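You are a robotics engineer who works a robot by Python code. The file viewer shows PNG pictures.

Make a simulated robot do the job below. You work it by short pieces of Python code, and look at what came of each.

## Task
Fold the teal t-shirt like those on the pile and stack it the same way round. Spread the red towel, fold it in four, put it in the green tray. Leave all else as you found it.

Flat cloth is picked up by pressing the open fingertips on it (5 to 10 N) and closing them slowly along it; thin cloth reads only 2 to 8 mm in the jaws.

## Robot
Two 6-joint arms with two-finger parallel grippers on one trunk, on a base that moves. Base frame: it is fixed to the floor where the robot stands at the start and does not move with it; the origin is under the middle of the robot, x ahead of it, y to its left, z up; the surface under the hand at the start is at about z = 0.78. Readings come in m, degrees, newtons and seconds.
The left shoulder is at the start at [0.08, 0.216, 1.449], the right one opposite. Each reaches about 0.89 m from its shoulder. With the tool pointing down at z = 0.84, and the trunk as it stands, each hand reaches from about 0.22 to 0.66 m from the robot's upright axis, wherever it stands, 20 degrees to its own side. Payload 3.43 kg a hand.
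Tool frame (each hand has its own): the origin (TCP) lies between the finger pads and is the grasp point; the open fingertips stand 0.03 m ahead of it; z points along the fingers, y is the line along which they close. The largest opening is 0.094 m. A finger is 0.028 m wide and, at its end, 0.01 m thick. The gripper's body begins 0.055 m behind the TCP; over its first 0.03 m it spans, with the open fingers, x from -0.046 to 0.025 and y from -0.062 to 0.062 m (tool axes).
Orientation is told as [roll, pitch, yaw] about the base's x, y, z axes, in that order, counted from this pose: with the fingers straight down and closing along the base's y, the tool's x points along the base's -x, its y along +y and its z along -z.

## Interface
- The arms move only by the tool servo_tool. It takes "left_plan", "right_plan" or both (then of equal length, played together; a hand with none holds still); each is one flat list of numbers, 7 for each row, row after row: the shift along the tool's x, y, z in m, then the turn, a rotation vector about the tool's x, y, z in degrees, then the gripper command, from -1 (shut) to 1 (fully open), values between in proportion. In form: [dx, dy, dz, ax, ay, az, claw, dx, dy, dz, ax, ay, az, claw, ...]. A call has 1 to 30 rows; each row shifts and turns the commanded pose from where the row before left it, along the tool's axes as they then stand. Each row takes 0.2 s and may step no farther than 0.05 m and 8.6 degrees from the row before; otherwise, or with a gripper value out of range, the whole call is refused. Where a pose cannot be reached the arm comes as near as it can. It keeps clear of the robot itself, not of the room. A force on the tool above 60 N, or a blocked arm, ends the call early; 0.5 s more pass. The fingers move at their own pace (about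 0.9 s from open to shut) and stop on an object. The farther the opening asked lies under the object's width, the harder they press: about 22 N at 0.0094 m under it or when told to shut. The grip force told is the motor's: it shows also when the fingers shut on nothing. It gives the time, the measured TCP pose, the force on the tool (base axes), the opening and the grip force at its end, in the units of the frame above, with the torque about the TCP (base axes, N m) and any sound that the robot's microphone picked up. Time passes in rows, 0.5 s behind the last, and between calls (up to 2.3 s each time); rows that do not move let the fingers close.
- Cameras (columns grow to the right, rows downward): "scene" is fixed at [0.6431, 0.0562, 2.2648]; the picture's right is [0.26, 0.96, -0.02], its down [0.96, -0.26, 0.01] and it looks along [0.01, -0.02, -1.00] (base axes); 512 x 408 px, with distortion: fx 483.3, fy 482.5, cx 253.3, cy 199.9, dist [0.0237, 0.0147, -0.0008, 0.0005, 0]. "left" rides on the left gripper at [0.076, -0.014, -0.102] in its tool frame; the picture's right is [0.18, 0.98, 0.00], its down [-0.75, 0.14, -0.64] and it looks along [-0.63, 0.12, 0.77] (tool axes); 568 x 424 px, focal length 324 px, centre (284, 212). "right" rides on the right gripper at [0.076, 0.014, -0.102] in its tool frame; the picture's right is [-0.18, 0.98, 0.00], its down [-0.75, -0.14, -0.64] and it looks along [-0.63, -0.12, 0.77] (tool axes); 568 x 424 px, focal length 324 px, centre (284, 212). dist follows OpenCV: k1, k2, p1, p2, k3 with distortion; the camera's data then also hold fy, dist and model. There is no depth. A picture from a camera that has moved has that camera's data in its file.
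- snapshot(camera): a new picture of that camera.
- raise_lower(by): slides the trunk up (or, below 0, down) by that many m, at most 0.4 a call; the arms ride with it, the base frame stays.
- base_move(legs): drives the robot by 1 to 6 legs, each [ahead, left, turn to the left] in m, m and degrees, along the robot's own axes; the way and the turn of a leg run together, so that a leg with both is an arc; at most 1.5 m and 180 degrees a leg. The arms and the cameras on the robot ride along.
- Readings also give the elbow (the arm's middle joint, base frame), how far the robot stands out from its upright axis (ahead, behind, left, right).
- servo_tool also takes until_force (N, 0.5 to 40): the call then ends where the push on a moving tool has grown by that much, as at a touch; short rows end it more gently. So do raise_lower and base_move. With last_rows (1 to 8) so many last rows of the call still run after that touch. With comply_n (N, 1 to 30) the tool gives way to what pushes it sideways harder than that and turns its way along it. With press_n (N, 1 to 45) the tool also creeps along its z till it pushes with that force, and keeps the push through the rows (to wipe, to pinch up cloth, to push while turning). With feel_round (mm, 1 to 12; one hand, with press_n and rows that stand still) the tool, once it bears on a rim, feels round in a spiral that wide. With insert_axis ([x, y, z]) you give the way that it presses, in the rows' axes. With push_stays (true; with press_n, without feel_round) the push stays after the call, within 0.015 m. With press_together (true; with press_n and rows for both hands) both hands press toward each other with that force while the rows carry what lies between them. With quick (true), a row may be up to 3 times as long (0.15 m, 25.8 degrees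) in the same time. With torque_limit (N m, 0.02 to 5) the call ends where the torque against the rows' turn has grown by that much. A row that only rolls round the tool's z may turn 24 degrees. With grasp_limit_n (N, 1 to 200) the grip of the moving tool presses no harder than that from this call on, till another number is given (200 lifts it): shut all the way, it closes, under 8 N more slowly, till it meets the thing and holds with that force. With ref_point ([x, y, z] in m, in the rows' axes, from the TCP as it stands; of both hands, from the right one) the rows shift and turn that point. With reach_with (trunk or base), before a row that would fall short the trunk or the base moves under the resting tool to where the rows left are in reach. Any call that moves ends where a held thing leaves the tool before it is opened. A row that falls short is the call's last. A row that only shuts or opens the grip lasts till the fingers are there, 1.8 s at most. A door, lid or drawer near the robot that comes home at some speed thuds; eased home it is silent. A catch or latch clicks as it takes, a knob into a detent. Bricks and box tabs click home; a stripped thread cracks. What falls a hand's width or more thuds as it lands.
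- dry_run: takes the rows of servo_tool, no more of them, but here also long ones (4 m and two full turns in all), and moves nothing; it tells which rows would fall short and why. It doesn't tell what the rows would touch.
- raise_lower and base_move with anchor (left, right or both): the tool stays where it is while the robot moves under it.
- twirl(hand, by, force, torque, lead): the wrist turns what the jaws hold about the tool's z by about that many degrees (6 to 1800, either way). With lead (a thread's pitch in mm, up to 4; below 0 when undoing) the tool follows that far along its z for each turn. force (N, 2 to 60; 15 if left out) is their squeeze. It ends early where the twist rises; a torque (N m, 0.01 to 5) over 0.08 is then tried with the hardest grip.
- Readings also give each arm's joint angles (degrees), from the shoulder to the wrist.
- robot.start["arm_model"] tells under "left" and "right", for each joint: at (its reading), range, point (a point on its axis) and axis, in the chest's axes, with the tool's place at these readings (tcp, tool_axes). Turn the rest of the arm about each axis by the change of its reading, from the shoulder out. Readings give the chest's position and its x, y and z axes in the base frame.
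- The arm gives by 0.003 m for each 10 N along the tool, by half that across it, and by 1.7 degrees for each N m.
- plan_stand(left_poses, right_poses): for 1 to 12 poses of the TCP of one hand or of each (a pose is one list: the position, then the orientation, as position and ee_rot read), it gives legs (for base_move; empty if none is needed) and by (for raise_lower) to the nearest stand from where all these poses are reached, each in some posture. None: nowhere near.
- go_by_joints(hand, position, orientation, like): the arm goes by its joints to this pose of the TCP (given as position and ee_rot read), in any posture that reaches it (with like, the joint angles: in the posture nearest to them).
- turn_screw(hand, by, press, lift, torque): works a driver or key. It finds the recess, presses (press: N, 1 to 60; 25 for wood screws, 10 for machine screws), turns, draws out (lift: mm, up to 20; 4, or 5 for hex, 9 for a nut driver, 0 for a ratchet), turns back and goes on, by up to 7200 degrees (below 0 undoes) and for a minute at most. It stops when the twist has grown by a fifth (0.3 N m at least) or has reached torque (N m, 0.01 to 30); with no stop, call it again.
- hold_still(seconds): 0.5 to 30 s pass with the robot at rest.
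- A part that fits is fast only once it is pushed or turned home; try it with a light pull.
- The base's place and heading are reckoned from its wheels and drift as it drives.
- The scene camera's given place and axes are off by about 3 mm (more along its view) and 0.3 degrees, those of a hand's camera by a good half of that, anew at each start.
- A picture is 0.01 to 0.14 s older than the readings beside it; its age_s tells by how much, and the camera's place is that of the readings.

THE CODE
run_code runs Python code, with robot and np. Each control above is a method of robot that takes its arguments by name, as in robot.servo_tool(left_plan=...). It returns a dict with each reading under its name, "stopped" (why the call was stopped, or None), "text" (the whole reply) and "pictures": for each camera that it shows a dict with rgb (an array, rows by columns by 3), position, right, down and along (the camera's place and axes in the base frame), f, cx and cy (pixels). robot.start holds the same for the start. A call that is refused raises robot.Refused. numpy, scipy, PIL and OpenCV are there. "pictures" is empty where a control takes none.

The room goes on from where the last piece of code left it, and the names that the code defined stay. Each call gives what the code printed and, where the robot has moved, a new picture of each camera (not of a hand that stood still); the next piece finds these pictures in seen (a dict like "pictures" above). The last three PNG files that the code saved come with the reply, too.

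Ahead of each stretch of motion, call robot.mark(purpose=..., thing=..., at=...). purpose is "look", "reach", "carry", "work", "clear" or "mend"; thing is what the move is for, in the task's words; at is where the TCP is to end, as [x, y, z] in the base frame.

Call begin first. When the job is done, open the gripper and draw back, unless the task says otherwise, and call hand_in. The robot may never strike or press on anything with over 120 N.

Request:
begin()

```text
The code runs in /workdir/runs/start0.
time: 0.0
left_position: [0.4584, -0.0459, 1.0051]
left_ee_rot: [0.0, 0.0, 0.0]
left_force: [0.0, 0.0, 0.0]
left_wrist_torque: [0.0, 0.0, 0.0]
left_finger_gap: 0.094
left_grip_force: 0.0
left_joint angles: [-34.6, 19.1, 0.0, 94.2, 0.0, -113.3, 34.6]
left_elbow: [0.206, 0.128, 1.119]
right_position: [0.4214, -0.3838, 0.9395]
right_ee_rot: [0.0, 0.0, 0.1]
right_force: [0.0, 0.0, 0.0]
right_wrist_torque: [0.0, 0.0, 0.0]
right_finger_gap: 0.094
right_grip_force: 0.0
right_joint angles: [26.2, 4.5, 0.0, 101.9, 0.0, -106.3, -26.3]
right_elbow: [0.138, -0.244, 1.091]
trunk travel left (down, up): [-0.781, 0.059]
robot x, y, heading: [0.0005, 0.0006, -0.1]
stands out: [0.51, 0.33, 0.31, 0.45]
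chest position: [0.0003, -0.0001, 1.4491]
chest axes: [[1.0, 0.0, -0.0002], [0.0, 1.0, 0.0001], [0.0002, -0.0001, 1.0]]
at 0 s; pictures: scene, right, left
```

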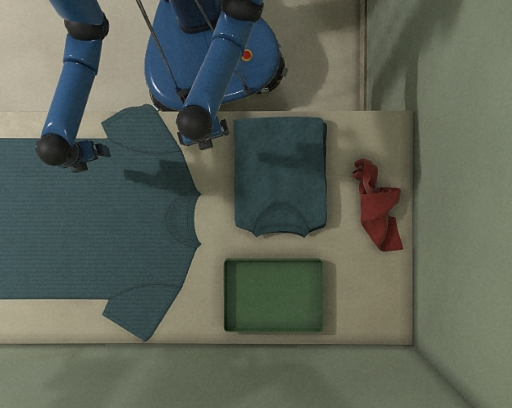

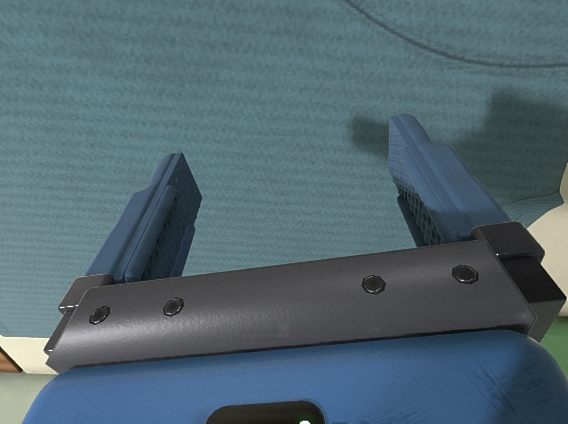

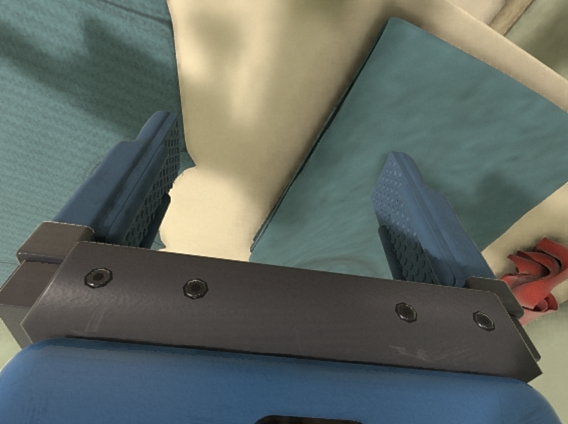

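```python
import cv2, numpy as np
from PIL import Image
S=robot.start
print(S.keys())
for k,v in S['pictures'].items():
    print(k,{a:(b if a!='rgb' else b.shape) for a,b in v.items()})
print(S['arm_model'])
im=S['pictures']['scene']['rgb']
Image.fromarray(cv2.resize(im,None,fx=3,fy=3,interpolation=cv2.INTER_CUBIC)).save('scene3.png')
Image.fromarray(cv2.resize(im[95:355,200:430],None,fx=5,fy=5,interpolation=cv2.INTER_CUBIC)).save('crop.png')
```

```text
dict_keys(['stopped', 'text', 'time', 'left_position', 'left_ee_rot', 'left_force', 'left_wrist_torque', 'left_finger_gap', 'left_grip_force', 'left_joint angles', 'left_elbow', 'right_position', 'right_ee_rot', 'right_force', 'right_wrist_torque', 'right_finger_gap', 'right_grip_force', 'right_joint angles', 'right_elbow', 'trunk travel left (down, up)', 'robot x, y, heading', 'stands out', 'chest position', 'chest axes', 'pictures', 'arm_model'])
scene {'position': array([0.6431, 0.0562, 2.2648]), 'right': array([ 0.263 ,  0.9646, -0.0175]), 'down': array([ 0.9648, -0.2628,  0.0142]), 'along': array([ 0.0091, -0.0206, -0.9997]), 'f': 483.3, 'cx': 253.3, 'cy': 199.9, 'fy': 482.5, 'dist': array([ 0.0237,  0.0147, -0.0008,  0.0005,  0.    ]), 'model': 'radial', 'age_s': 0.019, 'rgb': (408, 512, 3)}
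right {'position': array([ 0.3441, -0.3698,  1.0423]), 'right': array([0.1811, 0.9834, 0.    ]), 'down': array([ 0.7543, -0.1389,  0.6416]), 'along': array([ 0.631 , -0.1163, -0.767 ]), 'f': 324.2, 'cx': 284.0, 'cy': 212.0, 'age_s': 0.045, 'rgb': (424, 568, 3)}
left {'position': array([ 0.3825, -0.0621,  1.1086]), 'right': array([-1.859e-01,  9.826e-01,  8.000e-04]), 'down': array([0.7545, 0.1422, 0.6407]), 'along': array([ 0.6295,  0.1197, -0.7678]), 'f': 324.2, 'cx': 284.0, 'cy': 212.0, 'age_s': 0.041, 'rgb': (424, 568, 3)}
{'left': {'at': [-34.65, 19.1, 0.0, 94.16, 0.01, -113.3, 34.65], 'range': [[-107.0, 107.0], [-66.0, 124.0], [0.0, 0.0], [2.0, 147.0], [-164.0, 164.0], [-115.0, 115.0], [-172.0, 172.0]], 'point': [[0.0797, 0.2158, 0.1021], [0.0797, 0.2158, 0.0002], [0.109, 0.1955, -0.1025], [0.2061, 0.1284, -0.3301], [0.295, 0.067, -0.324], [0.4581, -0.0458, -0.2386], [0.4581, -0.0458, -0.3086]], 'axis': [[-0.0002, 0.0001, 1.0], [-0.5685, -0.8227, 0.0], [0.0, 0.0, 0.0], [-0.5685, -0.8227, 0.0], [-0.7557, 0.5223, -0.3951], [-0.5686, -0.8226, 0.0001], [0.0005, -0.0002, 1.0]], 'slides': [False, False, False, False, False, False, False], 'tcp': [0.458, -0.0457, -0.4436], 'tool_axes': [[-1.0, 0.0001, 0.0005], [0.0001, 1.0, 0.0002], [-0.0005, 0.0002, -1.0]]}, 'right': {'at': [26.23, 4.46, 0.0, 101.91, 0.02, -106.34, -26.29], 'range': [[-107.0, 107.0], [-66.0, 124.0], [0.0, 0.0], [2.0, 147.0], [-164.0, 164.0], [-115.0, 115.0], [-172.0, 172.0]], 'point': [[0.0797, -0.2155, 0.1021], [0.0797, -0.2155, 0.0002], [0.0873, -0.2193, -0.1082], [0.1382, -0.2443, -0.3582], [0.235, -0.292, -0.3651], [0.4208, -0.3836, -0.3042], [0.4209, -0.3836, -0.3742]], 'axis': [[0.0002, -0.0001, -1.0], [-0.442, -0.897, 0.0], [0.0, 0.0, 0.0], [-0.442, -0.897, 0.0], [0.8606, -0.424, 0.282], [-0.4419,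 -0.8971, -0.0003], [0.0008, -0.0001, -1.0]], 'slides': [False, False, False, False, False, False, False], 'tcp': [0.421, -0.3836, -0.5092], 'tool_axes': [[-1.0, -0.0012, -0.0008], [-0.0012, 1.0, -0.0001], [0.0008, -0.0001, -1.0]]}}
at 0 s; pictures: scene3.png, crop.png
```

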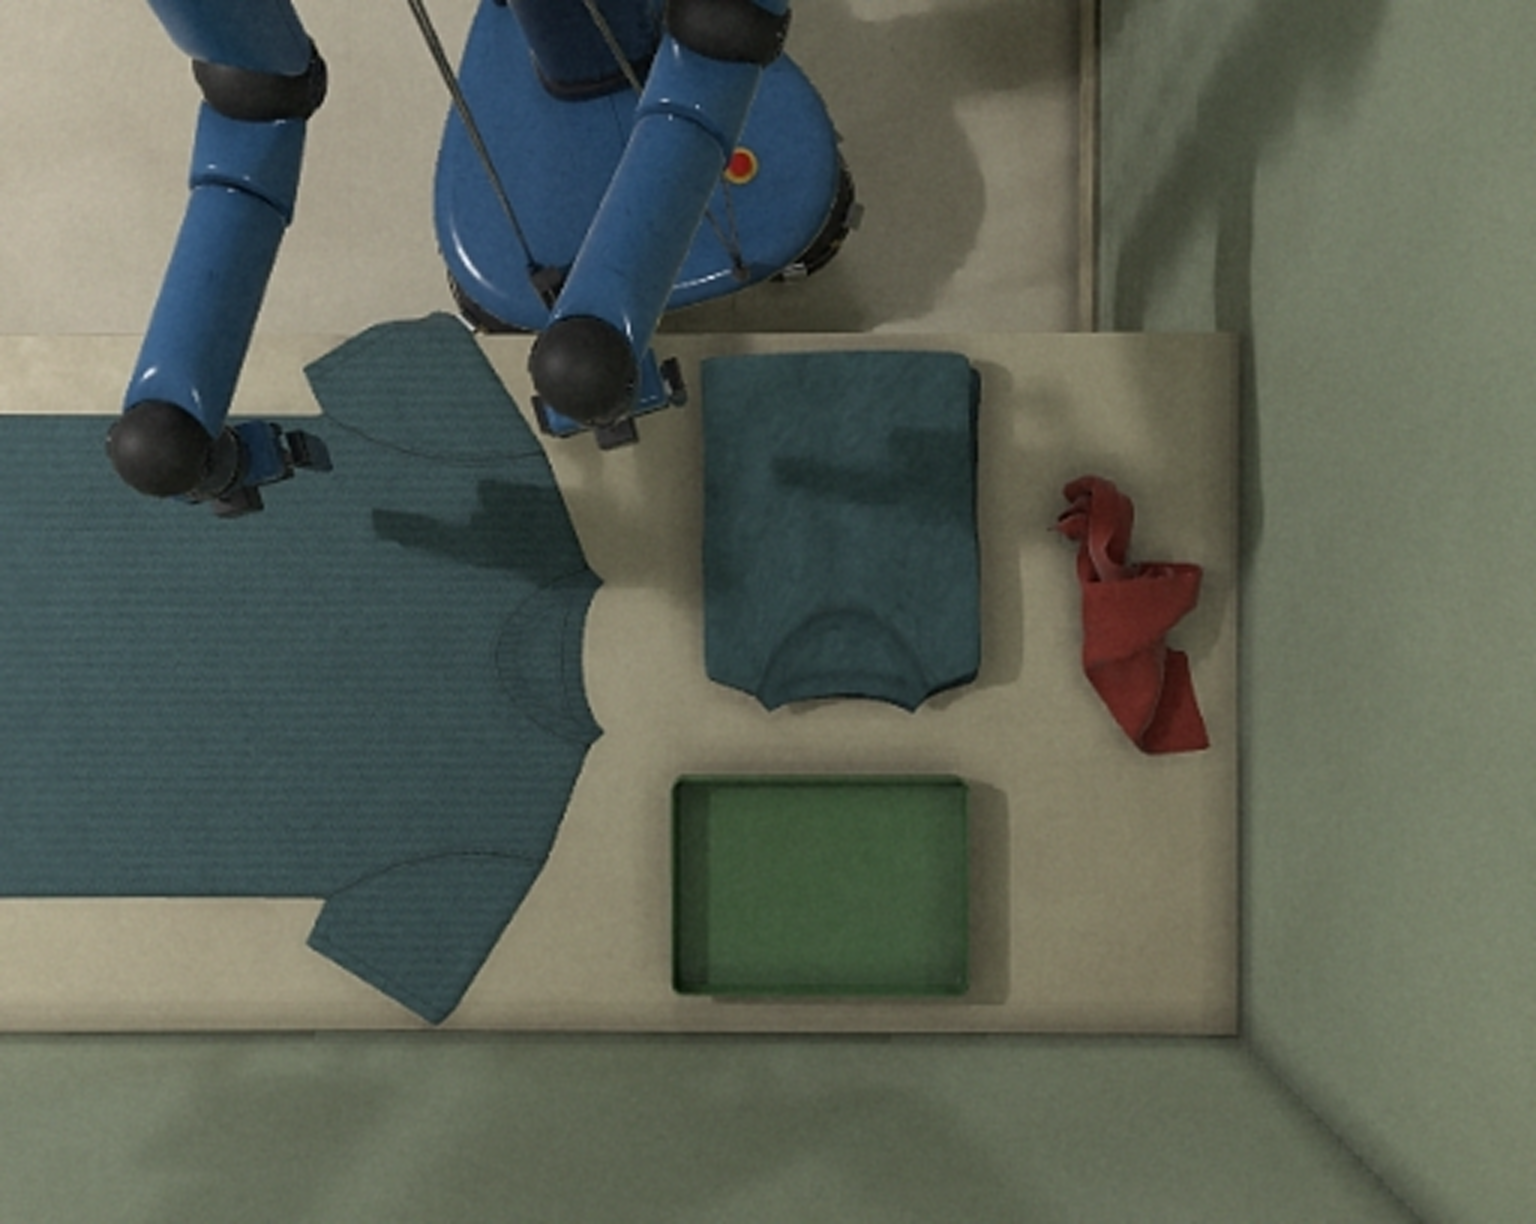

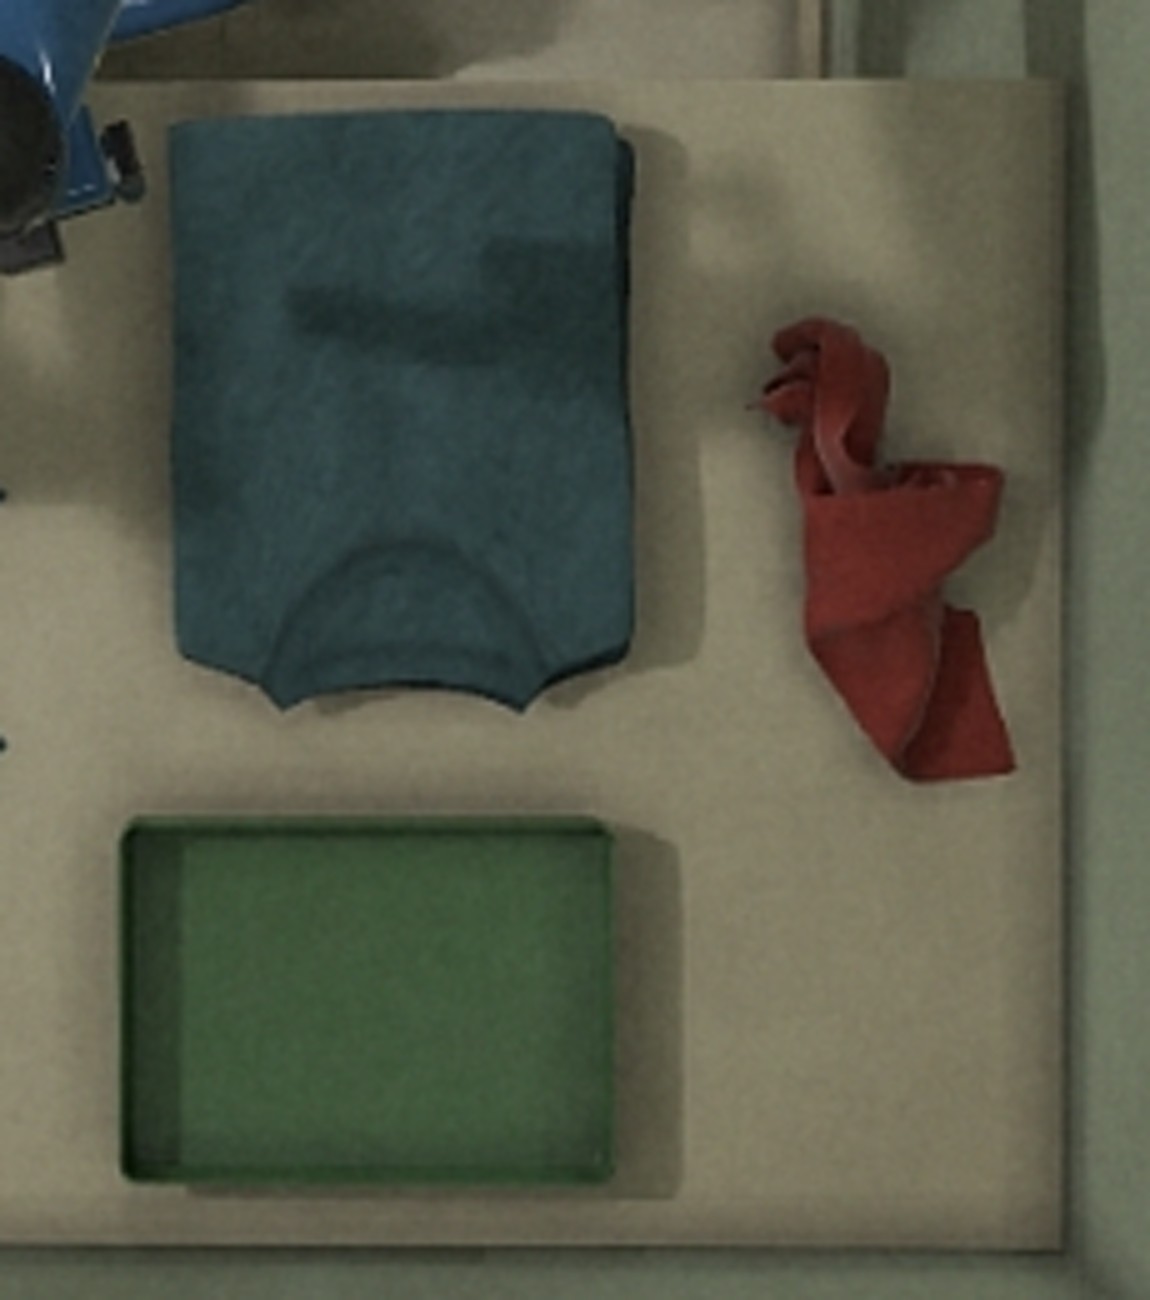

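```python
from scipy.spatial.transform import Rotation as Rot
def camK(c):
    K=np.array([[c['f'],0,c['cx']],[0,c.get('fy',c['f']),c['cy']],[0,0,1.]])
    d=np.array(c.get('dist',np.zeros(5)),float)
    R=np.array([c['right'],c['down'],c['along']],float)
    return K,d,R,np.array(c['position'],float)
def ray(c,px):
    K,d,R,p=camK(c)
    n=cv2.undistortPoints(np.array(px,float).reshape(-1,1,2),K,d).reshape(-1,2)
    v=np.c_[n,np.ones(len(n))]@R
    return p,v
def bp(c,px,z=0.78):
    p,v=ray(c,px)
    t=(z-p[2])/v[:,2]
    return p+v*t[:,None]
def proj(c,P):
    K,d,R,p=camK(c)
    Q=(np.array(P,float).reshape(-1,3)-p)@R.T
    px,_=cv2.projectPoints(Q,np.zeros(3),np.zeros(3),K,d)
    px=px.reshape(-1,2); px[Q[:,2]<=0.01]=-1e4
    return px
sc0=S['pictures']['scene']
def P3(p): return (np.array(p,float)+0.5)/3-0.5
pts={'tab near L':(1238,333),'tab far L':(1238,1034),'tab near R':(0,335),'tab far R':(0,1033),
'neck near':(604,583),'neck far':(604,733),'sh near':(546,455),'sh far':(548,860),'pit near':(323,414),'pit far':(325,898),'slv far a':(307,943),'slv far b':(438,1025),'slv near a':(304,369),'slv near b':(445,311),'side near':(0,414),'side far':(0,898),'neck mid':(583,658)}
for k,p in pts.items(): print(k,bp(sc0,[P3(p)])[0].round(3))
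a=bp(sc0,[P3((0,335)),P3((1238,333))]); d=a[1]-a[0]; print(np.degrees(np.arctan2(d[1],d[0])))
a=bp(sc0,[P3((0,1033)),P3((1238,1034))]); d=a[1]-a[0]; print(np.degrees(np.arctan2(d[1],d[0])))
for k in ['left','right']:
    Image.fromarray(cv2.resize(S['pictures'][k]['rgb'],None,fx=2,fy=2,interpolation=cv2.INTER_CUBIC)).save(k+'.png')
```

```text
tab near L [0.522 0.563 0.78 ]
tab far L [1.211 0.378 0.78 ]
tab near R [ 0.19  -0.654  0.78 ]
tab far R [ 0.881 -0.847  0.78 ]
neck near [ 0.597 -0.125  0.78 ]
neck far [ 0.746 -0.166  0.78 ]
sh near [ 0.454 -0.148  0.78 ]
sh far [ 0.857 -0.256  0.78 ]
pit near [ 0.354 -0.357  0.78 ]
pit far [ 0.835 -0.488  0.78 ]
slv far a [ 0.875 -0.519  0.78 ]
slv far b [ 0.992 -0.411  0.78 ]
slv near a [ 0.304 -0.364  0.78 ]
slv near b [ 0.285 -0.208  0.78 ]
side near [ 0.267 -0.676  0.78 ]
side far [ 0.747 -0.811  0.78 ]
neck mid [ 0.665 -0.166  0.78 ]
74.7310366311713
74.93817332174419
at 0 s; pictures: left.png, right.png
```

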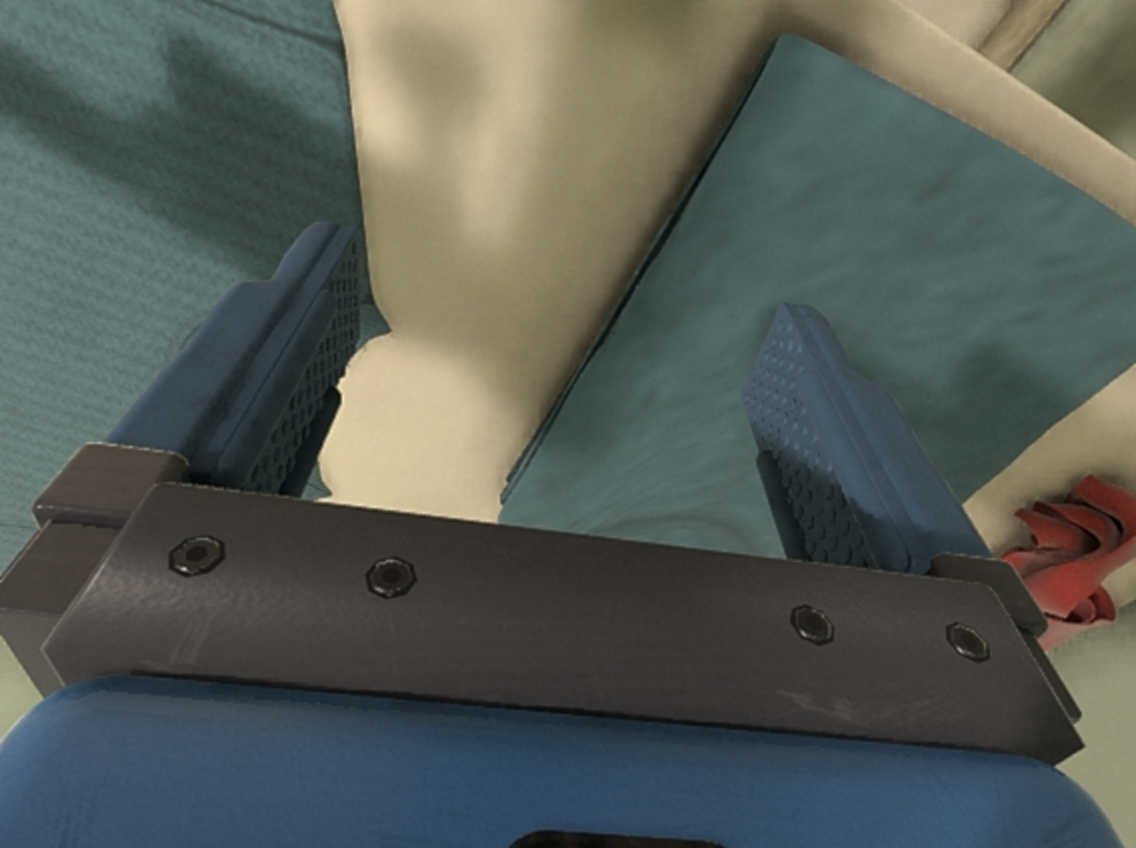

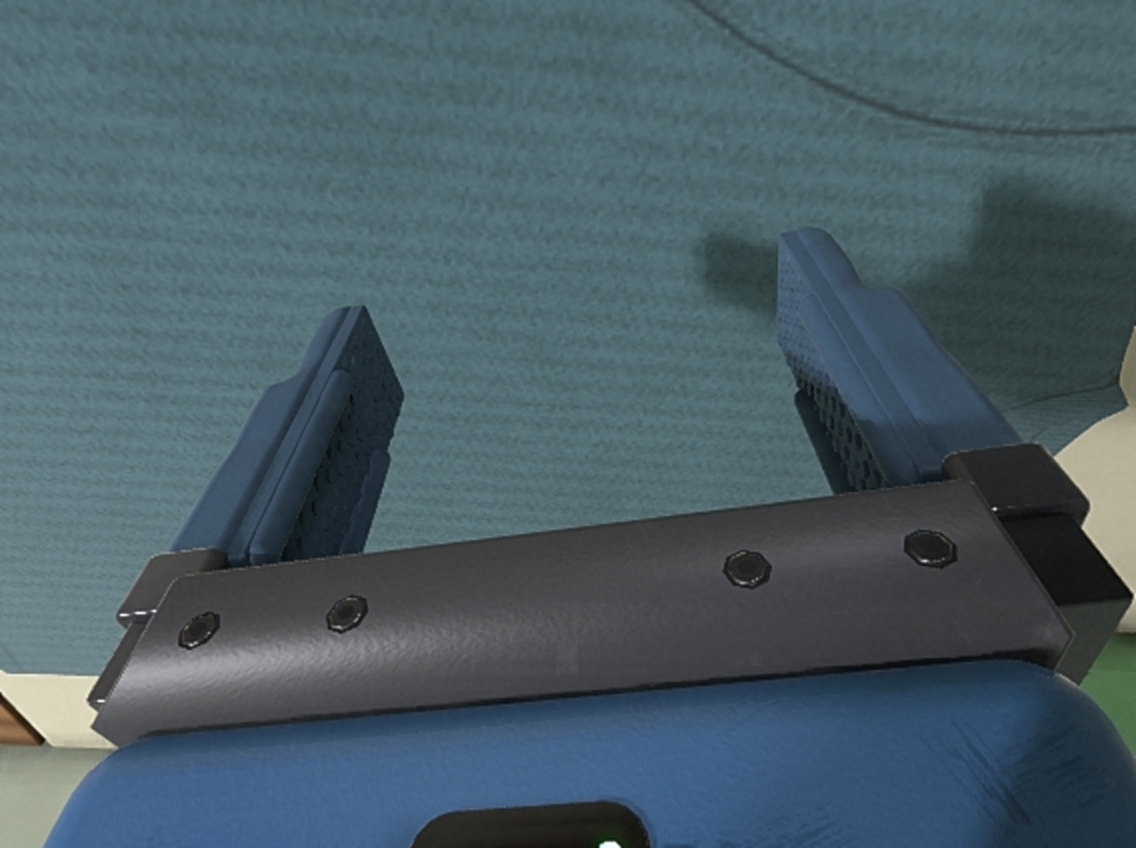

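```python
TH=np.radians(-15.17)
RT=np.array([[np.cos(TH),-np.sin(TH),0],[np.sin(TH),np.cos(TH),0],[0,0,1]])  # table->base
def T2B(p): return np.array(p,float)@RT.T
def B2T(p): return np.array(p,float)@RT
def ortho(c,u0,u1,v0,v1,z=0.78,s=1000,grid=0.05,name=None,gain=1.0,marks=()):
    # picture: columns = v increasing, rows = u increasing (as in scene camera)
    us=np.arange(u0,u1,1/s); vs=np.arange(v0,v1,1/s)
    U,V=np.meshgrid(us,vs,indexing='ij')
    P=T2B(np.c_[U.ravel(),V.ravel(),np.full(U.size,z)])
    K,d,R,p=camK(c); Q=(P-p)@R.T
    x=Q[:,0]/Q[:,2]; y=Q[:,1]/Q[:,2]; r2=x*x+y*y
    k=1+d[0]*r2+d[1]*r2*r2
    xd=x*k+2*d[2]*x*y+d[3]*(r2+2*x*x); yd=y*k+d[2]*(r2+2*y*y)+2*d[3]*x*y
    mx=(K[0,0]*xd+K[0,2]); my=(K[1,1]*yd+K[1,2]); mx[Q[:,2]<0.01]=-100
    o=cv2.remap(c['rgb'],mx.reshape(U.shape).astype(np.float32),my.reshape(U.shape).astype(np.float32),cv2.INTER_CUBIC)
    o=np.clip(o.astype(float)*gain,0,255).astype(np.uint8)
    if grid:
        g=o.copy()
        for u in np.arange(np.ceil(u0/grid)*grid,u1,grid):
            r=int(round((u-u0)*s)); cv2.line(g,(0,r),(g.shape[1],r),(255,255,255),1)
        for v in np.arange(np.ceil(v0/grid)*grid,v1,grid):
            r=int(round((v-v0)*s)); cv2.line(g,(r,0),(r,g.shape[0]),(255,255,255),1)
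        o=cv2.addWeighted(o,0.85,g,0.15,0)
        for u in np.arange(np.ceil(u0/grid)*grid,u1,grid):
            cv2.putText(o,'%.2f'%u,(2,int((u-u0)*s)+4),cv2.FONT_HERSHEY_SIMPLEX,0.4,(255,255,0),1)
        for v in np.arange(np.ceil(v0/grid)*grid,v1,grid):
            cv2.putText(o,'%.2f'%v,(int((v-v0)*s)-16,12),cv2.FONT_HERSHEY_SIMPLEX,0.4,(255,255,0),1)
    for m in marks:
        cv2.circle(o,(int((m[1]-v0)*s),int((m[0]-u0)*s)),4,(255,0,255),1)
    if name: Image.fromarray(o).save(name)
    return o
ortho(sc0,0.25,1.12,-0.62,0.72,s=1100,name='o.png',gain=1.4)
ims=[robot.snapshot(camera='scene') for _ in range(6)]
print(ims[0].keys())
avg=np.mean([i['pictures']['scene']['rgb'].astype(float) for i in ims],0)
c=dict(sc0); c['rgb']=avg.astype(np.float32)
ortho(c,0.5,0.85,-0.15,0.48,s=2200,name='o2.png',gain=2.4,grid=0)
ortho(S['pictures']['right'],0.25,1.3,-1.3,0.2,s=800,name='o3.png')
for k,p in pts.items(): print(k,B2T(bp(sc0,[P3(p)])[0]).round(3))
```

```text
dict_keys(['stopped', 'text', 'taken', 'pictures'])
tab near L [0.356 0.68  0.78 ]
tab far L [1.07  0.681 0.78 ]
tab near R [ 0.354 -0.581  0.78 ]
tab far R [ 1.072 -0.587  0.78 ]
neck near [0.609 0.036 0.78 ]
neck far [0.763 0.035 0.78 ]
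sh near [ 0.477 -0.024  0.78 ]
sh far [ 0.894 -0.023  0.78 ]
pit near [ 0.435 -0.252  0.78 ]
pit far [ 0.933 -0.253  0.78 ]
slv far a [ 0.98  -0.272  0.78 ]
slv far b [ 1.065 -0.137  0.78 ]
slv near a [ 0.389 -0.271  0.78 ]
slv near b [ 0.33  -0.126  0.78 ]
side near [ 0.435 -0.583  0.78 ]
side far [ 0.933 -0.587  0.78 ]
neck mid [0.686 0.014 0.78 ]
at 0 s; pictures: o.png, o2.png, o3.png
```

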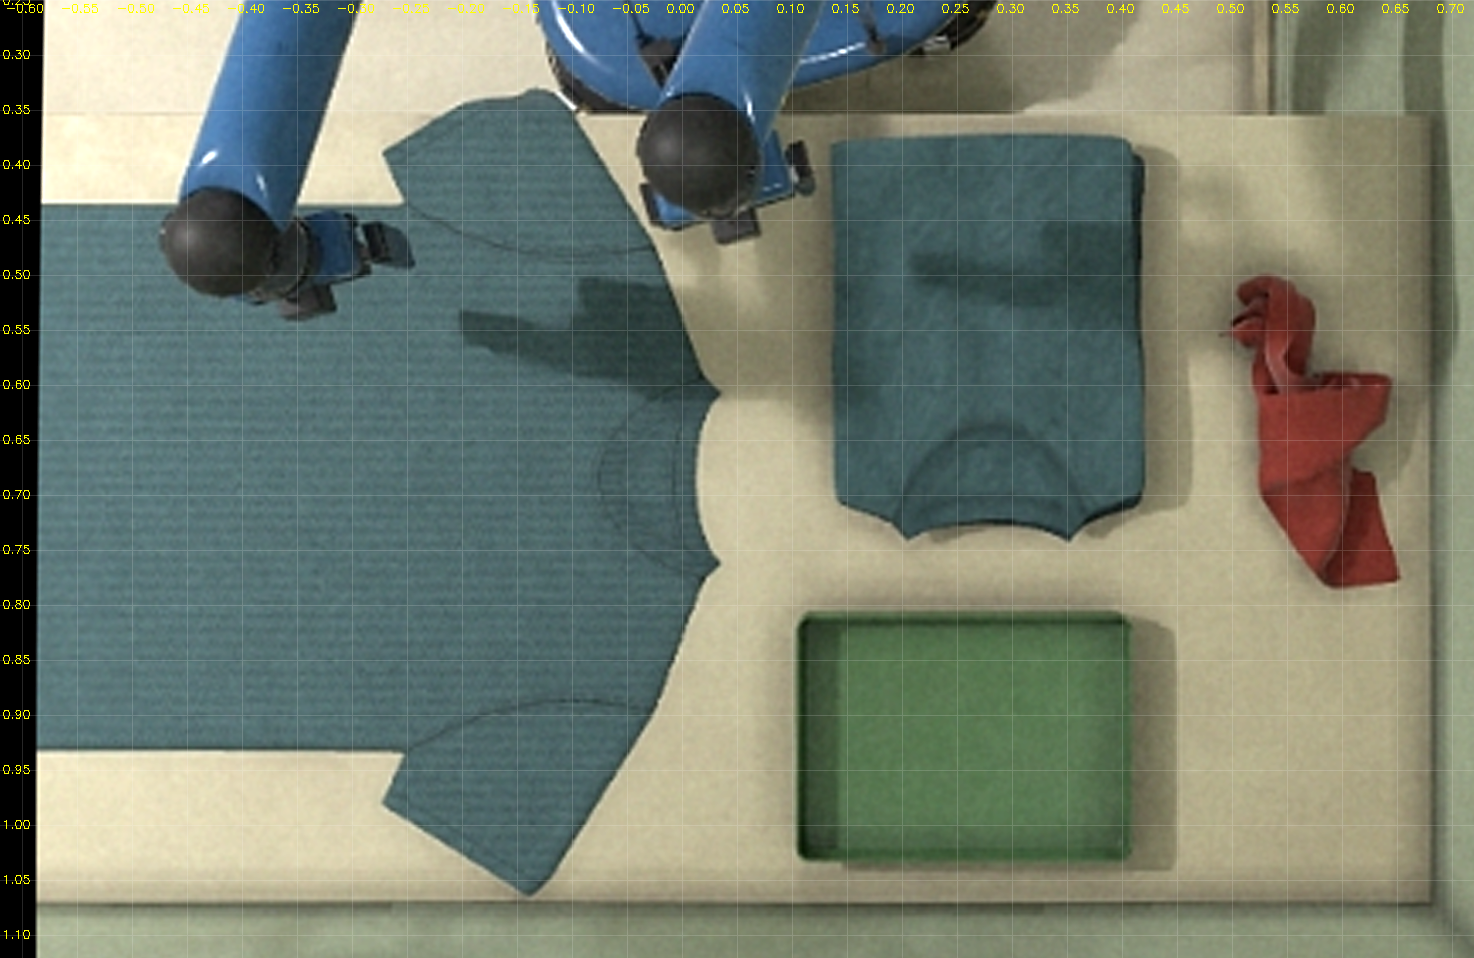

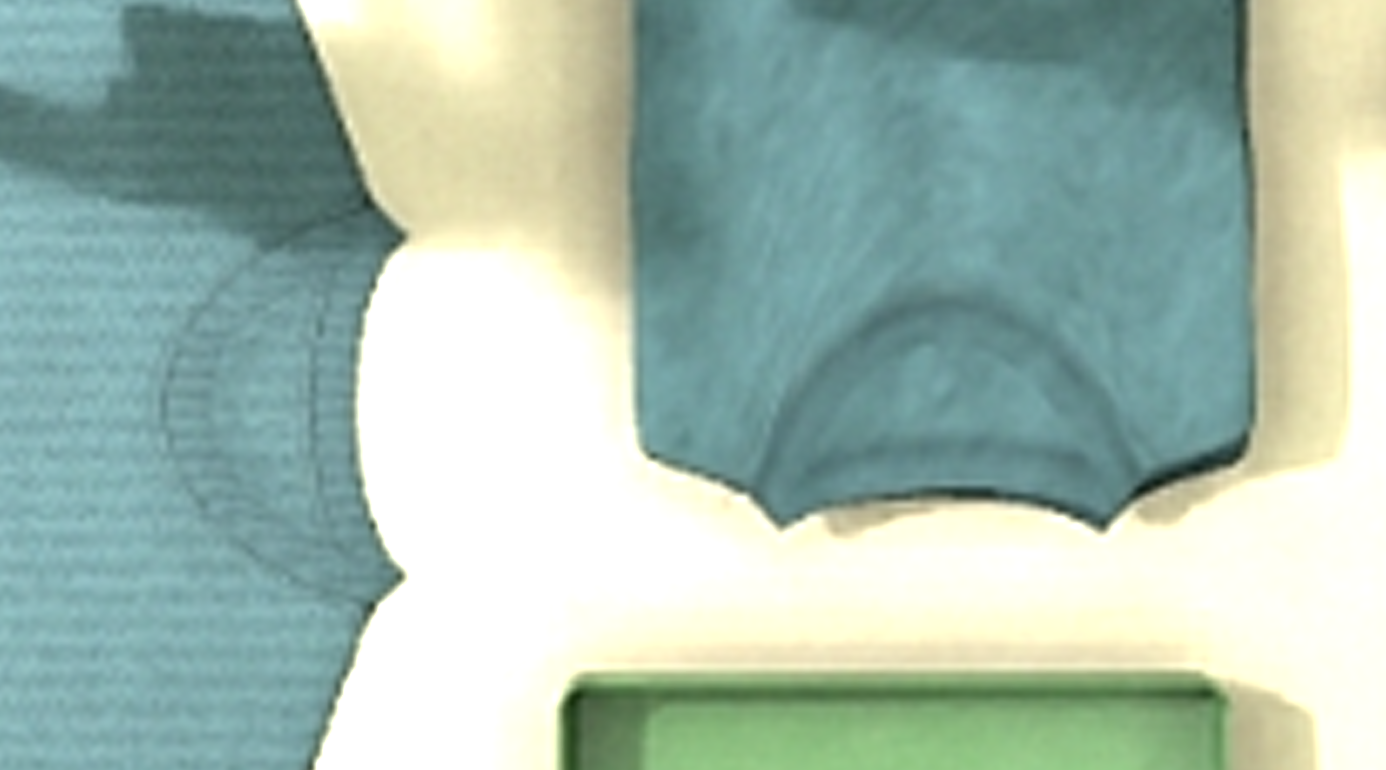

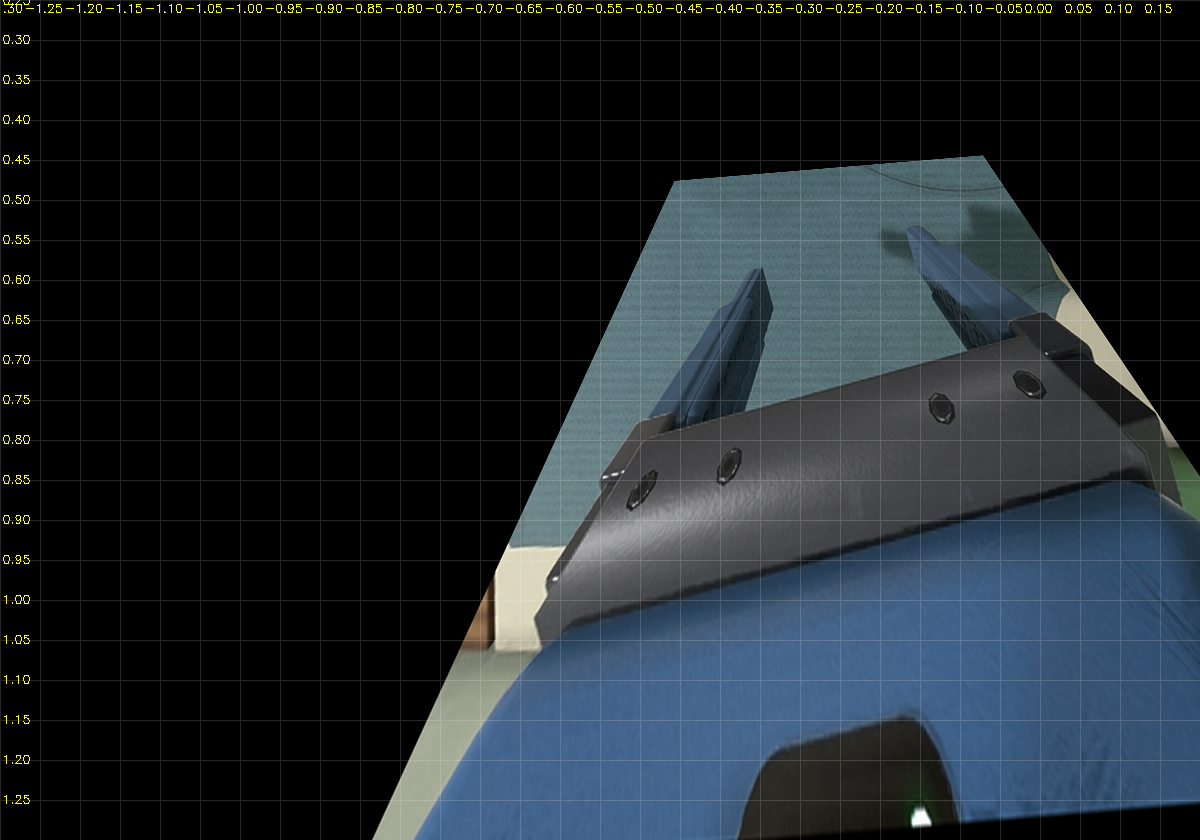

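```python
from scipy.optimize import least_squares
AM=S['arm_model']
R0=np.diag([-1.,1,-1])
def fk(h,q):
    m=AM[h]; R=np.eye(3); t=np.zeros(3); pts=[]
    for i in range(7):
        a=np.array(m['axis'][i]); p=np.array(m['point'][i])
        pts.append(R@p+t)
        if np.linalg.norm(a)<.5: continue
        Ri=Rot.from_rotvec(a/np.linalg.norm(a)*np.radians(q[i]-m['at'][i])).as_matrix()
        t=t+R@(p-Ri@p); R=R@Ri
    return R@np.array(m['tcp'])+t, R@np.array(m['tool_axes']).T, pts
IDX=[0,1,3,4,5,6]
def ik(h,p,R,q0=None):
    m=AM[h]; rg=np.array(m['range'])[IDX]
    q0=np.array(m['at'] if q0 is None else q0,float)
    def f(x):
        q=np.zeros(7); q[IDX]=x
        pp,RR,_=fk(h,q)
        return np.r_[(pp-p)*10,Rot.from_matrix(RR@R.T).as_rotvec()]
    r=least_squares(f,np.clip(q0[IDX],rg[:,0]+.1,rg[:,1]-.1),bounds=(rg[:,0],rg[:,1]),xtol=1e-7,ftol=1e-9,max_nfev=80)
    q=np.zeros(7); q[IDX]=r.x
    return q,np.linalg.norm(r.fun[:3])/10,np.degrees(np.linalg.norm(r.fun[3:]))
def Rz(a): return Rot.from_euler('z',a,degrees=True).as_matrix()
def Ry(a): return Rot.from_euler('y',a,degrees=True).as_matrix()
def Rx(a): return Rot.from_euler('x',a,degrees=True).as_matrix()
def ori(yaw=0,fwd=0,side=0):
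    # table frame; fwd>0: fingers point away from robot (+u); side>0: fingers point to +v
    return Rx(side)@Ry(-fwd)@Rz(yaw)@R0
def chk(h,stand,path,q0=None,show=True):
    ub,vb,hd,zc=stand; out=[]; q=q0
    for p,R in path:
        pc=Rz(-hd)@(np.array(p)-[ub,vb,zc]); Rc=Rz(-hd)@R
        q,e,a=ik(h,pc,Rc,q); out.append((q,e,a))
        if show: print(h,np.round(p,3),np.round(q[IDX]).astype(int),'ERR %.3f %.1f'%(e,a) if e>0.001 or a>.5 else '')
    return out
for zc in (1.40,1.35):
    print(zc)
    st=(0.04,-0.335,0,zc)
    chk('left',st,[((0.548,-0.025,0.81),ori(-90)),((0.6,-0.025,0.94),ori(-90)),((0.67,-0.025,1.07),ori(-90)),((0.53,-0.025,0.94),ori(-90)),((0.40,-0.025,0.82),ori(-90,-30)),((0.676,-0.025,0.81),ori(-90)),((0.55,-0.025,0.95),ori(-90,10)),((0.42,-0.025,1.07),ori(-90,25)),((0.55,-0.025,0.95),ori(-90,10))])
# pile height by triangulation
def tri(obs):
    A=np.zeros((3,3)); b=np.zeros(3)
    for c,px in obs:
        p,v=ray(c,[px]); v=v[0]/np.linalg.norm(v[0]); M=np.eye(3)-np.outer(v,v); A+=M; b+=M@p
    X=np.linalg.solve(A,b)
    return X,[np.linalg.norm(proj(c,X)[0]-px).round(1) for c,px in obs]
X,e=tri([(sc0,P3((703,360))),(S['pictures']['left'],(391,17))]); print('pile corner',B2T(X),e)
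X,e=tri([(sc0,P3((604,583))),(S['pictures']['left'],(196,166))]); print('neck tip',B2T(X),e)
```

```text
1.4
left [ 0.548 -0.025  0.81 ] [  12   14   76    0  -89 -102] 
left [ 0.6   -0.025  0.94 ] [  11   23   85    0 -108 -101] 
left [ 0.67  -0.025  1.07 ] [  10   37   84    0 -115 -100] ERR 0.006 6.5
left [ 0.53  -0.025  0.94 ] [  13   12  101    0 -113 -103] 
left [ 0.4   -0.025  0.82 ] [  14    5   84   -8 -115 -106] ERR 0.003 3.0
left [ 0.676 -0.025  0.81 ] [  10   47   19    0  -66 -100] 
left [ 0.55  -0.025  0.95 ] [  14   62    2    3 -103 -105] ERR 0.042 48.6
left [ 0.42  -0.025  1.07 ] [  26   62    2   17 -115 -126] ERR 0.172 73.1
left [ 0.55  -0.025  0.95 ] [  14   62    2    3 -103 -105] ERR 0.042 48.6
1.35
left [ 0.548 -0.025  0.81 ] [  12   13   85    0  -98 -102] 
left [ 0.6   -0.025  0.94 ] [  11   24   92    0 -115 -101] ERR 0.001 1.4
left [ 0.67  -0.025  1.07 ] [  10   37   94    0 -115 -100] ERR 0.012 15.3
left [ 0.53  -0.025  0.94 ] [  13   11  111    0 -115 -103] ERR 0.004 7.0
left [ 0.4   -0.025  0.82 ] [  13   -1  101   -9 -115 -107] ERR 0.010 14.1
left [ 0.676 -0.025  0.81 ] [  10   38   45    0  -83 -100] 
left [ 0.55  -0.025  0.95 ] [  13   14  110    3 -114 -102] 
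left [ 0.42  -0.025  1.07 ] [  31   -3  147   25 -115 -106] ERR 0.023 11.0
left [ 0.55  -0.025  0.95 ] [  13   14  110    3 -114 -102] 
pile corner [0.3874836  0.13848236 0.8102678 ] [np.float64(0.8), np.float64(3.6)]
neck tip [0.60870333 0.0361638  0.78708794] [np.float64(0.1), np.float64(0.3)]
at 0 s; pictures: none, as the robot has not moved
```

```python
from scipy.interpolate import PchipInterpolator
ST={'r':S}
def upd(r):
    ST['r']=r; return r
def pose(h,r=None):
    r=r or ST['r']
    p=B2T(r[h+'_position']); R=RT.T@Rot.from_euler('xyz',r[h+'_ee_rot'],degrees=True).as_matrix()
    return p,R
def basepose(r=None):
    r=r or ST['r']; x,y,hd=r['robot x, y, heading']; p=B2T([x,y,0]); return p[0],p[1],hd-np.degrees(TH),r['chest position'][2]
def rep(r=None):
    r=r or ST['r']
    print('t',r['time'],'stopped',r['stopped'],'base',np.round(basepose(r),3))
    for h in ('left','right'):
        p,R=pose(h,r); e=Rot.from_matrix(R@R0.T).as_euler('ZYX',degrees=True)
        print(' ',h,p.round(4),'ypr',e.round(1),'F',B2T(r[h+'_force']).round(1),'gap',r[h+'_finger_gap'],'gf',r[h+'_grip_force'],'q',np.round(r[h+'_joint angles']).astype(int))
    for l in r['text'].split('\n'):
        if not any(l.startswith(k) for k in ('left_','right_','time','trunk tr','robot x','stands','chest','at ')): print('  |',l)
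def G(gap): return float(np.clip(gap/0.094*2-1,-1,1))
GR={'left':1.0,'right':1.0}
def mark(purpose,thing,p): robot.mark(purpose=purpose,thing=thing,at=[round(float(x),3) for x in T2B(p)])
def legto(u,v,hd):
    ub,vb,h0,_=basepose(); d=Rz(-h0)@np.array([u-ub,v-vb,0]); t=hd-h0
    s=np.sinc(np.radians(t)/2/np.pi); d=Rz(-t/2)@d/s
    return [float(d[0]),float(d[1]),float(t)]
leg=legto(0.045,-0.335,0); print(leg)
mark('reach','teal t-shirt',(0.548,-0.025,0.81))
r=upd(robot.base_move(legs=[leg],anchor='both')); rep()
```

```text
[0.00026718639336145234, -0.3396474878671487, -15.070000000000002]
t 1.7 stopped None base [ 1.000e-02 -3.600e-02  1.337e+01  1.449e+00]
  left [0.4542 0.0773 1.0049] ypr [-165.     0.  -179.7] F [ 0.6 -1.1 -0.9] gap 0.094 gf 0.1 q [ -29   15    0  100    0 -115   30]
  right [ 0.5067 -0.2587  0.9398] ypr [-165.    0. -180.] F [-0.3  1.1  0.5] gap 0.094 gf 0.0 q [  18    3    0  104    0 -107  -20]
  | cut short: leg 1
at 2 s; pictures: scene
```

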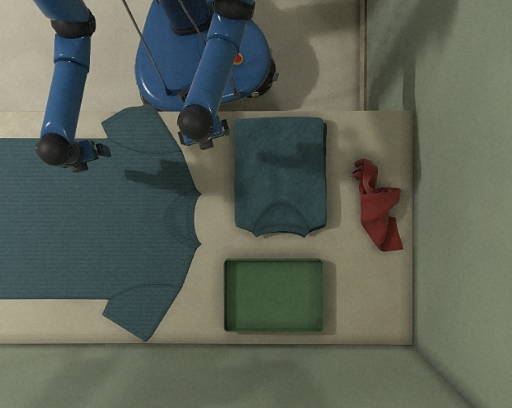

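```python
def pose(h,r=None):
    r=r or ST['r']
    p=B2T(r[h+'_position']); R=RT.T@Rot.from_euler('xyz',r[h+'_ee_rot'],degrees=True).as_matrix()@R0
    return p,R
def build(h,wps,ns):
    """wps: list of (pos,R or None,gap or None); ns: rows per segment; smooth through waypoints"""
    p0,Rs=pose(h); P=[p0]; RR=[Rs]; g=[GR[h]]
    for w in wps:
        P.append(np.array(w[0],float) if w[0] is not None else P[-1]); RR.append(w[1] if len(w)>1 and w[1] is not None else RR[-1])
        g.append(G(w[2]) if len(w)>2 and w[2] is not None else g[-1])
    t=np.r_[0,np.cumsum(ns)]; ts=np.arange(t[-1]+1)
    PP=PchipInterpolator(t,np.array(P))(ts) if len(P)>2 else np.array([np.interp(ts,t,np.array(P)[:,k]) for k in range(3)]).T
    from scipy.spatial.transform import Slerp
    Rl=Slerp(t,Rot.from_matrix(np.array(RR)))(ts).as_matrix(); gg=np.interp(ts,t,g)
    return PP,Rl,gg
def rows_of(PP,Rl,gg):
    rows=[]
    for i in range(1,len(PP)):
        d=Rl[i-1].T@(PP[i]-PP[i-1]); a=np.degrees(Rot.from_matrix(Rl[i-1].T@Rl[i]).as_rotvec())
        rows.append([*d,*a,float(np.clip(gg[i],-1,1))])
    return np.array(rows)
def go(ns,left=None,right=None,dry=False,check=False,**kw):
    if np.isscalar(ns): ns=[ns]
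    args={}; gl={}
    for h,w in (('left',left),('right',right)):
        if w is None: continue
        PP,Rl,gg=build(h,w,ns); rows=rows_of(PP,Rl,gg); gl[h]=gg[-1]
        if dry: print(h,'max step %.3f %.1f'%(np.linalg.norm(rows[:,:3],axis=1).max(),np.linalg.norm(rows[:,3:6],axis=1).max()))
        if check: chk(h,basepose(),list(zip(PP,Rl))[::2],q0=ST['r'][h+'_joint angles'])
        args[h+'_plan']=[float(x) for x in rows.ravel()]
    if dry:
        print(robot.dry_run(**args)['text']); return
    r=upd(robot.servo_tool(**args,**kw)); GR.update(gl); rep(); return r
for f in (0,.25,.5,.75,1):
    st=(0.01+0.035*f,-0.036-0.3*f,13.4*(1-f),1.449)
    chk('left',st,[((0.548,-0.02,0.90),ori(-90))]); chk('right',st,[((0.507,-0.259,0.94),ori(15))])
go(12,left=[((0.548,-0.02,0.90),ori(-90),0.05)],dry=True)
```

```text
left [ 0.548 -0.02   0.9  ] [-36  36  48   0 -84 -67] 
right [ 0.507 -0.259  0.94 ] [  18    3  104    0 -107  -20] 
left [ 0.548 -0.02   0.9  ] [-26  25  65   0 -91 -75] 
right [ 0.507 -0.259  0.94 ] [   2    4  103    0 -107   -7] 
left [ 0.548 -0.02   0.9  ] [-14  19  76   0 -94 -83] 
right [ 0.507 -0.259  0.94 ] [ -13    7   99    0 -106    4] 
left [ 0.548 -0.02   0.9  ] [ -1  14  82   0 -96 -93] 
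right [ 0.507 -0.259  0.94 ] [ -26   13   91    0 -104   14] 
left [ 0.548 -0.02   0.9  ] [  13   13   84    0  -97 -103] 
right [ 0.507 -0.259  0.94 ] [ -37   21   80    0 -101   22] 
left max step 0.014 8.7
every row is in reach
at 2 s; pictures: scene
```

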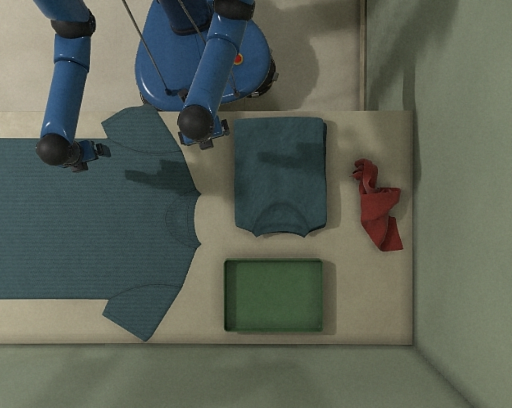

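```python
mark('reach','teal t-shirt',(0.548,-0.025,0.81))
go(13,left=[((0.548,-0.02,0.90),ori(-90),0.05)])
r=upd(robot.base_move(legs=[legto(0.045,-0.335,0)],anchor='both')); rep()
```

```text
t 4.7 stopped None base [ 1.000e-02 -3.600e-02  1.337e+01  1.449e+00]
  left [ 0.5484 -0.0211  0.9   ] ypr [-90.1   0.3   0. ] F [ 0.6  0.7 -0.4] gap 0.0499 gf 0.1 q [-36  36   0  48   0 -84 -68]
  right [ 0.5071 -0.2599  0.9393] ypr [15.1  0.   0.1] F [-0.9  1.6  0.6] gap 0.094 gf 0.0 q [  18    3    0  104    0 -107  -20]
  | left joints allow a turn about the tool's z of: [100.0, -240.0]
t 11.8 stopped None base [ 0.048 -0.336 -0.63   1.449]
  left [ 0.5503 -0.026   0.8999] ypr [-90.3   0.1   0.2] F [ 0.8 -1.3 -0.9] gap 0.0499 gf 0.1 q [  13   12    0   84    0  -97 -103]
  right [ 0.5075 -0.2643  0.9396] ypr [14.5  0.2 -0.1] F [-0.7 -1.3  0.6] gap 0.094 gf 0.0 q [ -37   21    0   80    0 -101   22]
at 12 s; pictures: scene, right, left
```

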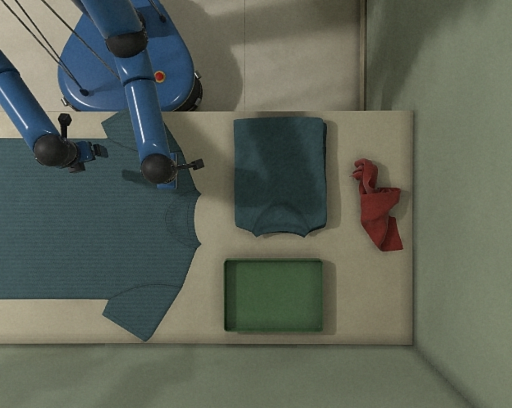

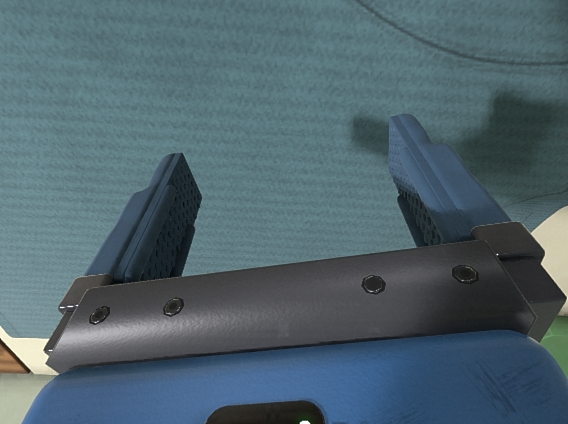

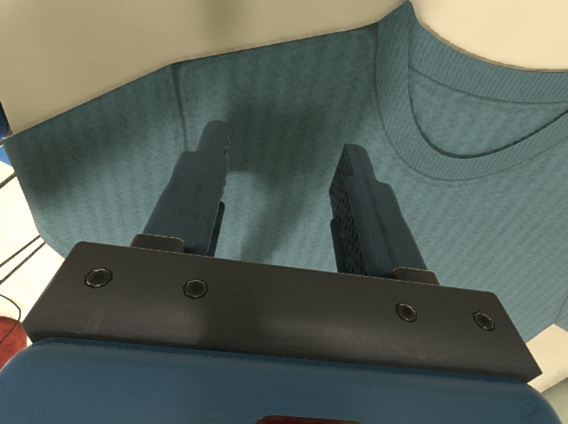

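```python
def up(c,name,box=None,f=2,gain=1.0):
    im=c['rgb'] if box is None else c['rgb'][box[1]:box[3],box[0]:box[2]]
    im=cv2.resize(im,None,fx=f,fy=f,interpolation=cv2.INTER_CUBIC)
    Image.fromarray(np.clip(im.astype(float)*gain,0,255).astype(np.uint8)).save(name)
up(seen['left'],'a.png',(340,0,568,220),5,1.4)
ortho(seen['left'],0.3,0.85,-0.3,0.1,s=2000,name='b.png',gain=1.3)
ortho(seen['right'],0.4,1.15,-0.8,0.1,s=1200,name='c.png')
```

```text
at 12 s; pictures: a.png, b.png, c.png
```

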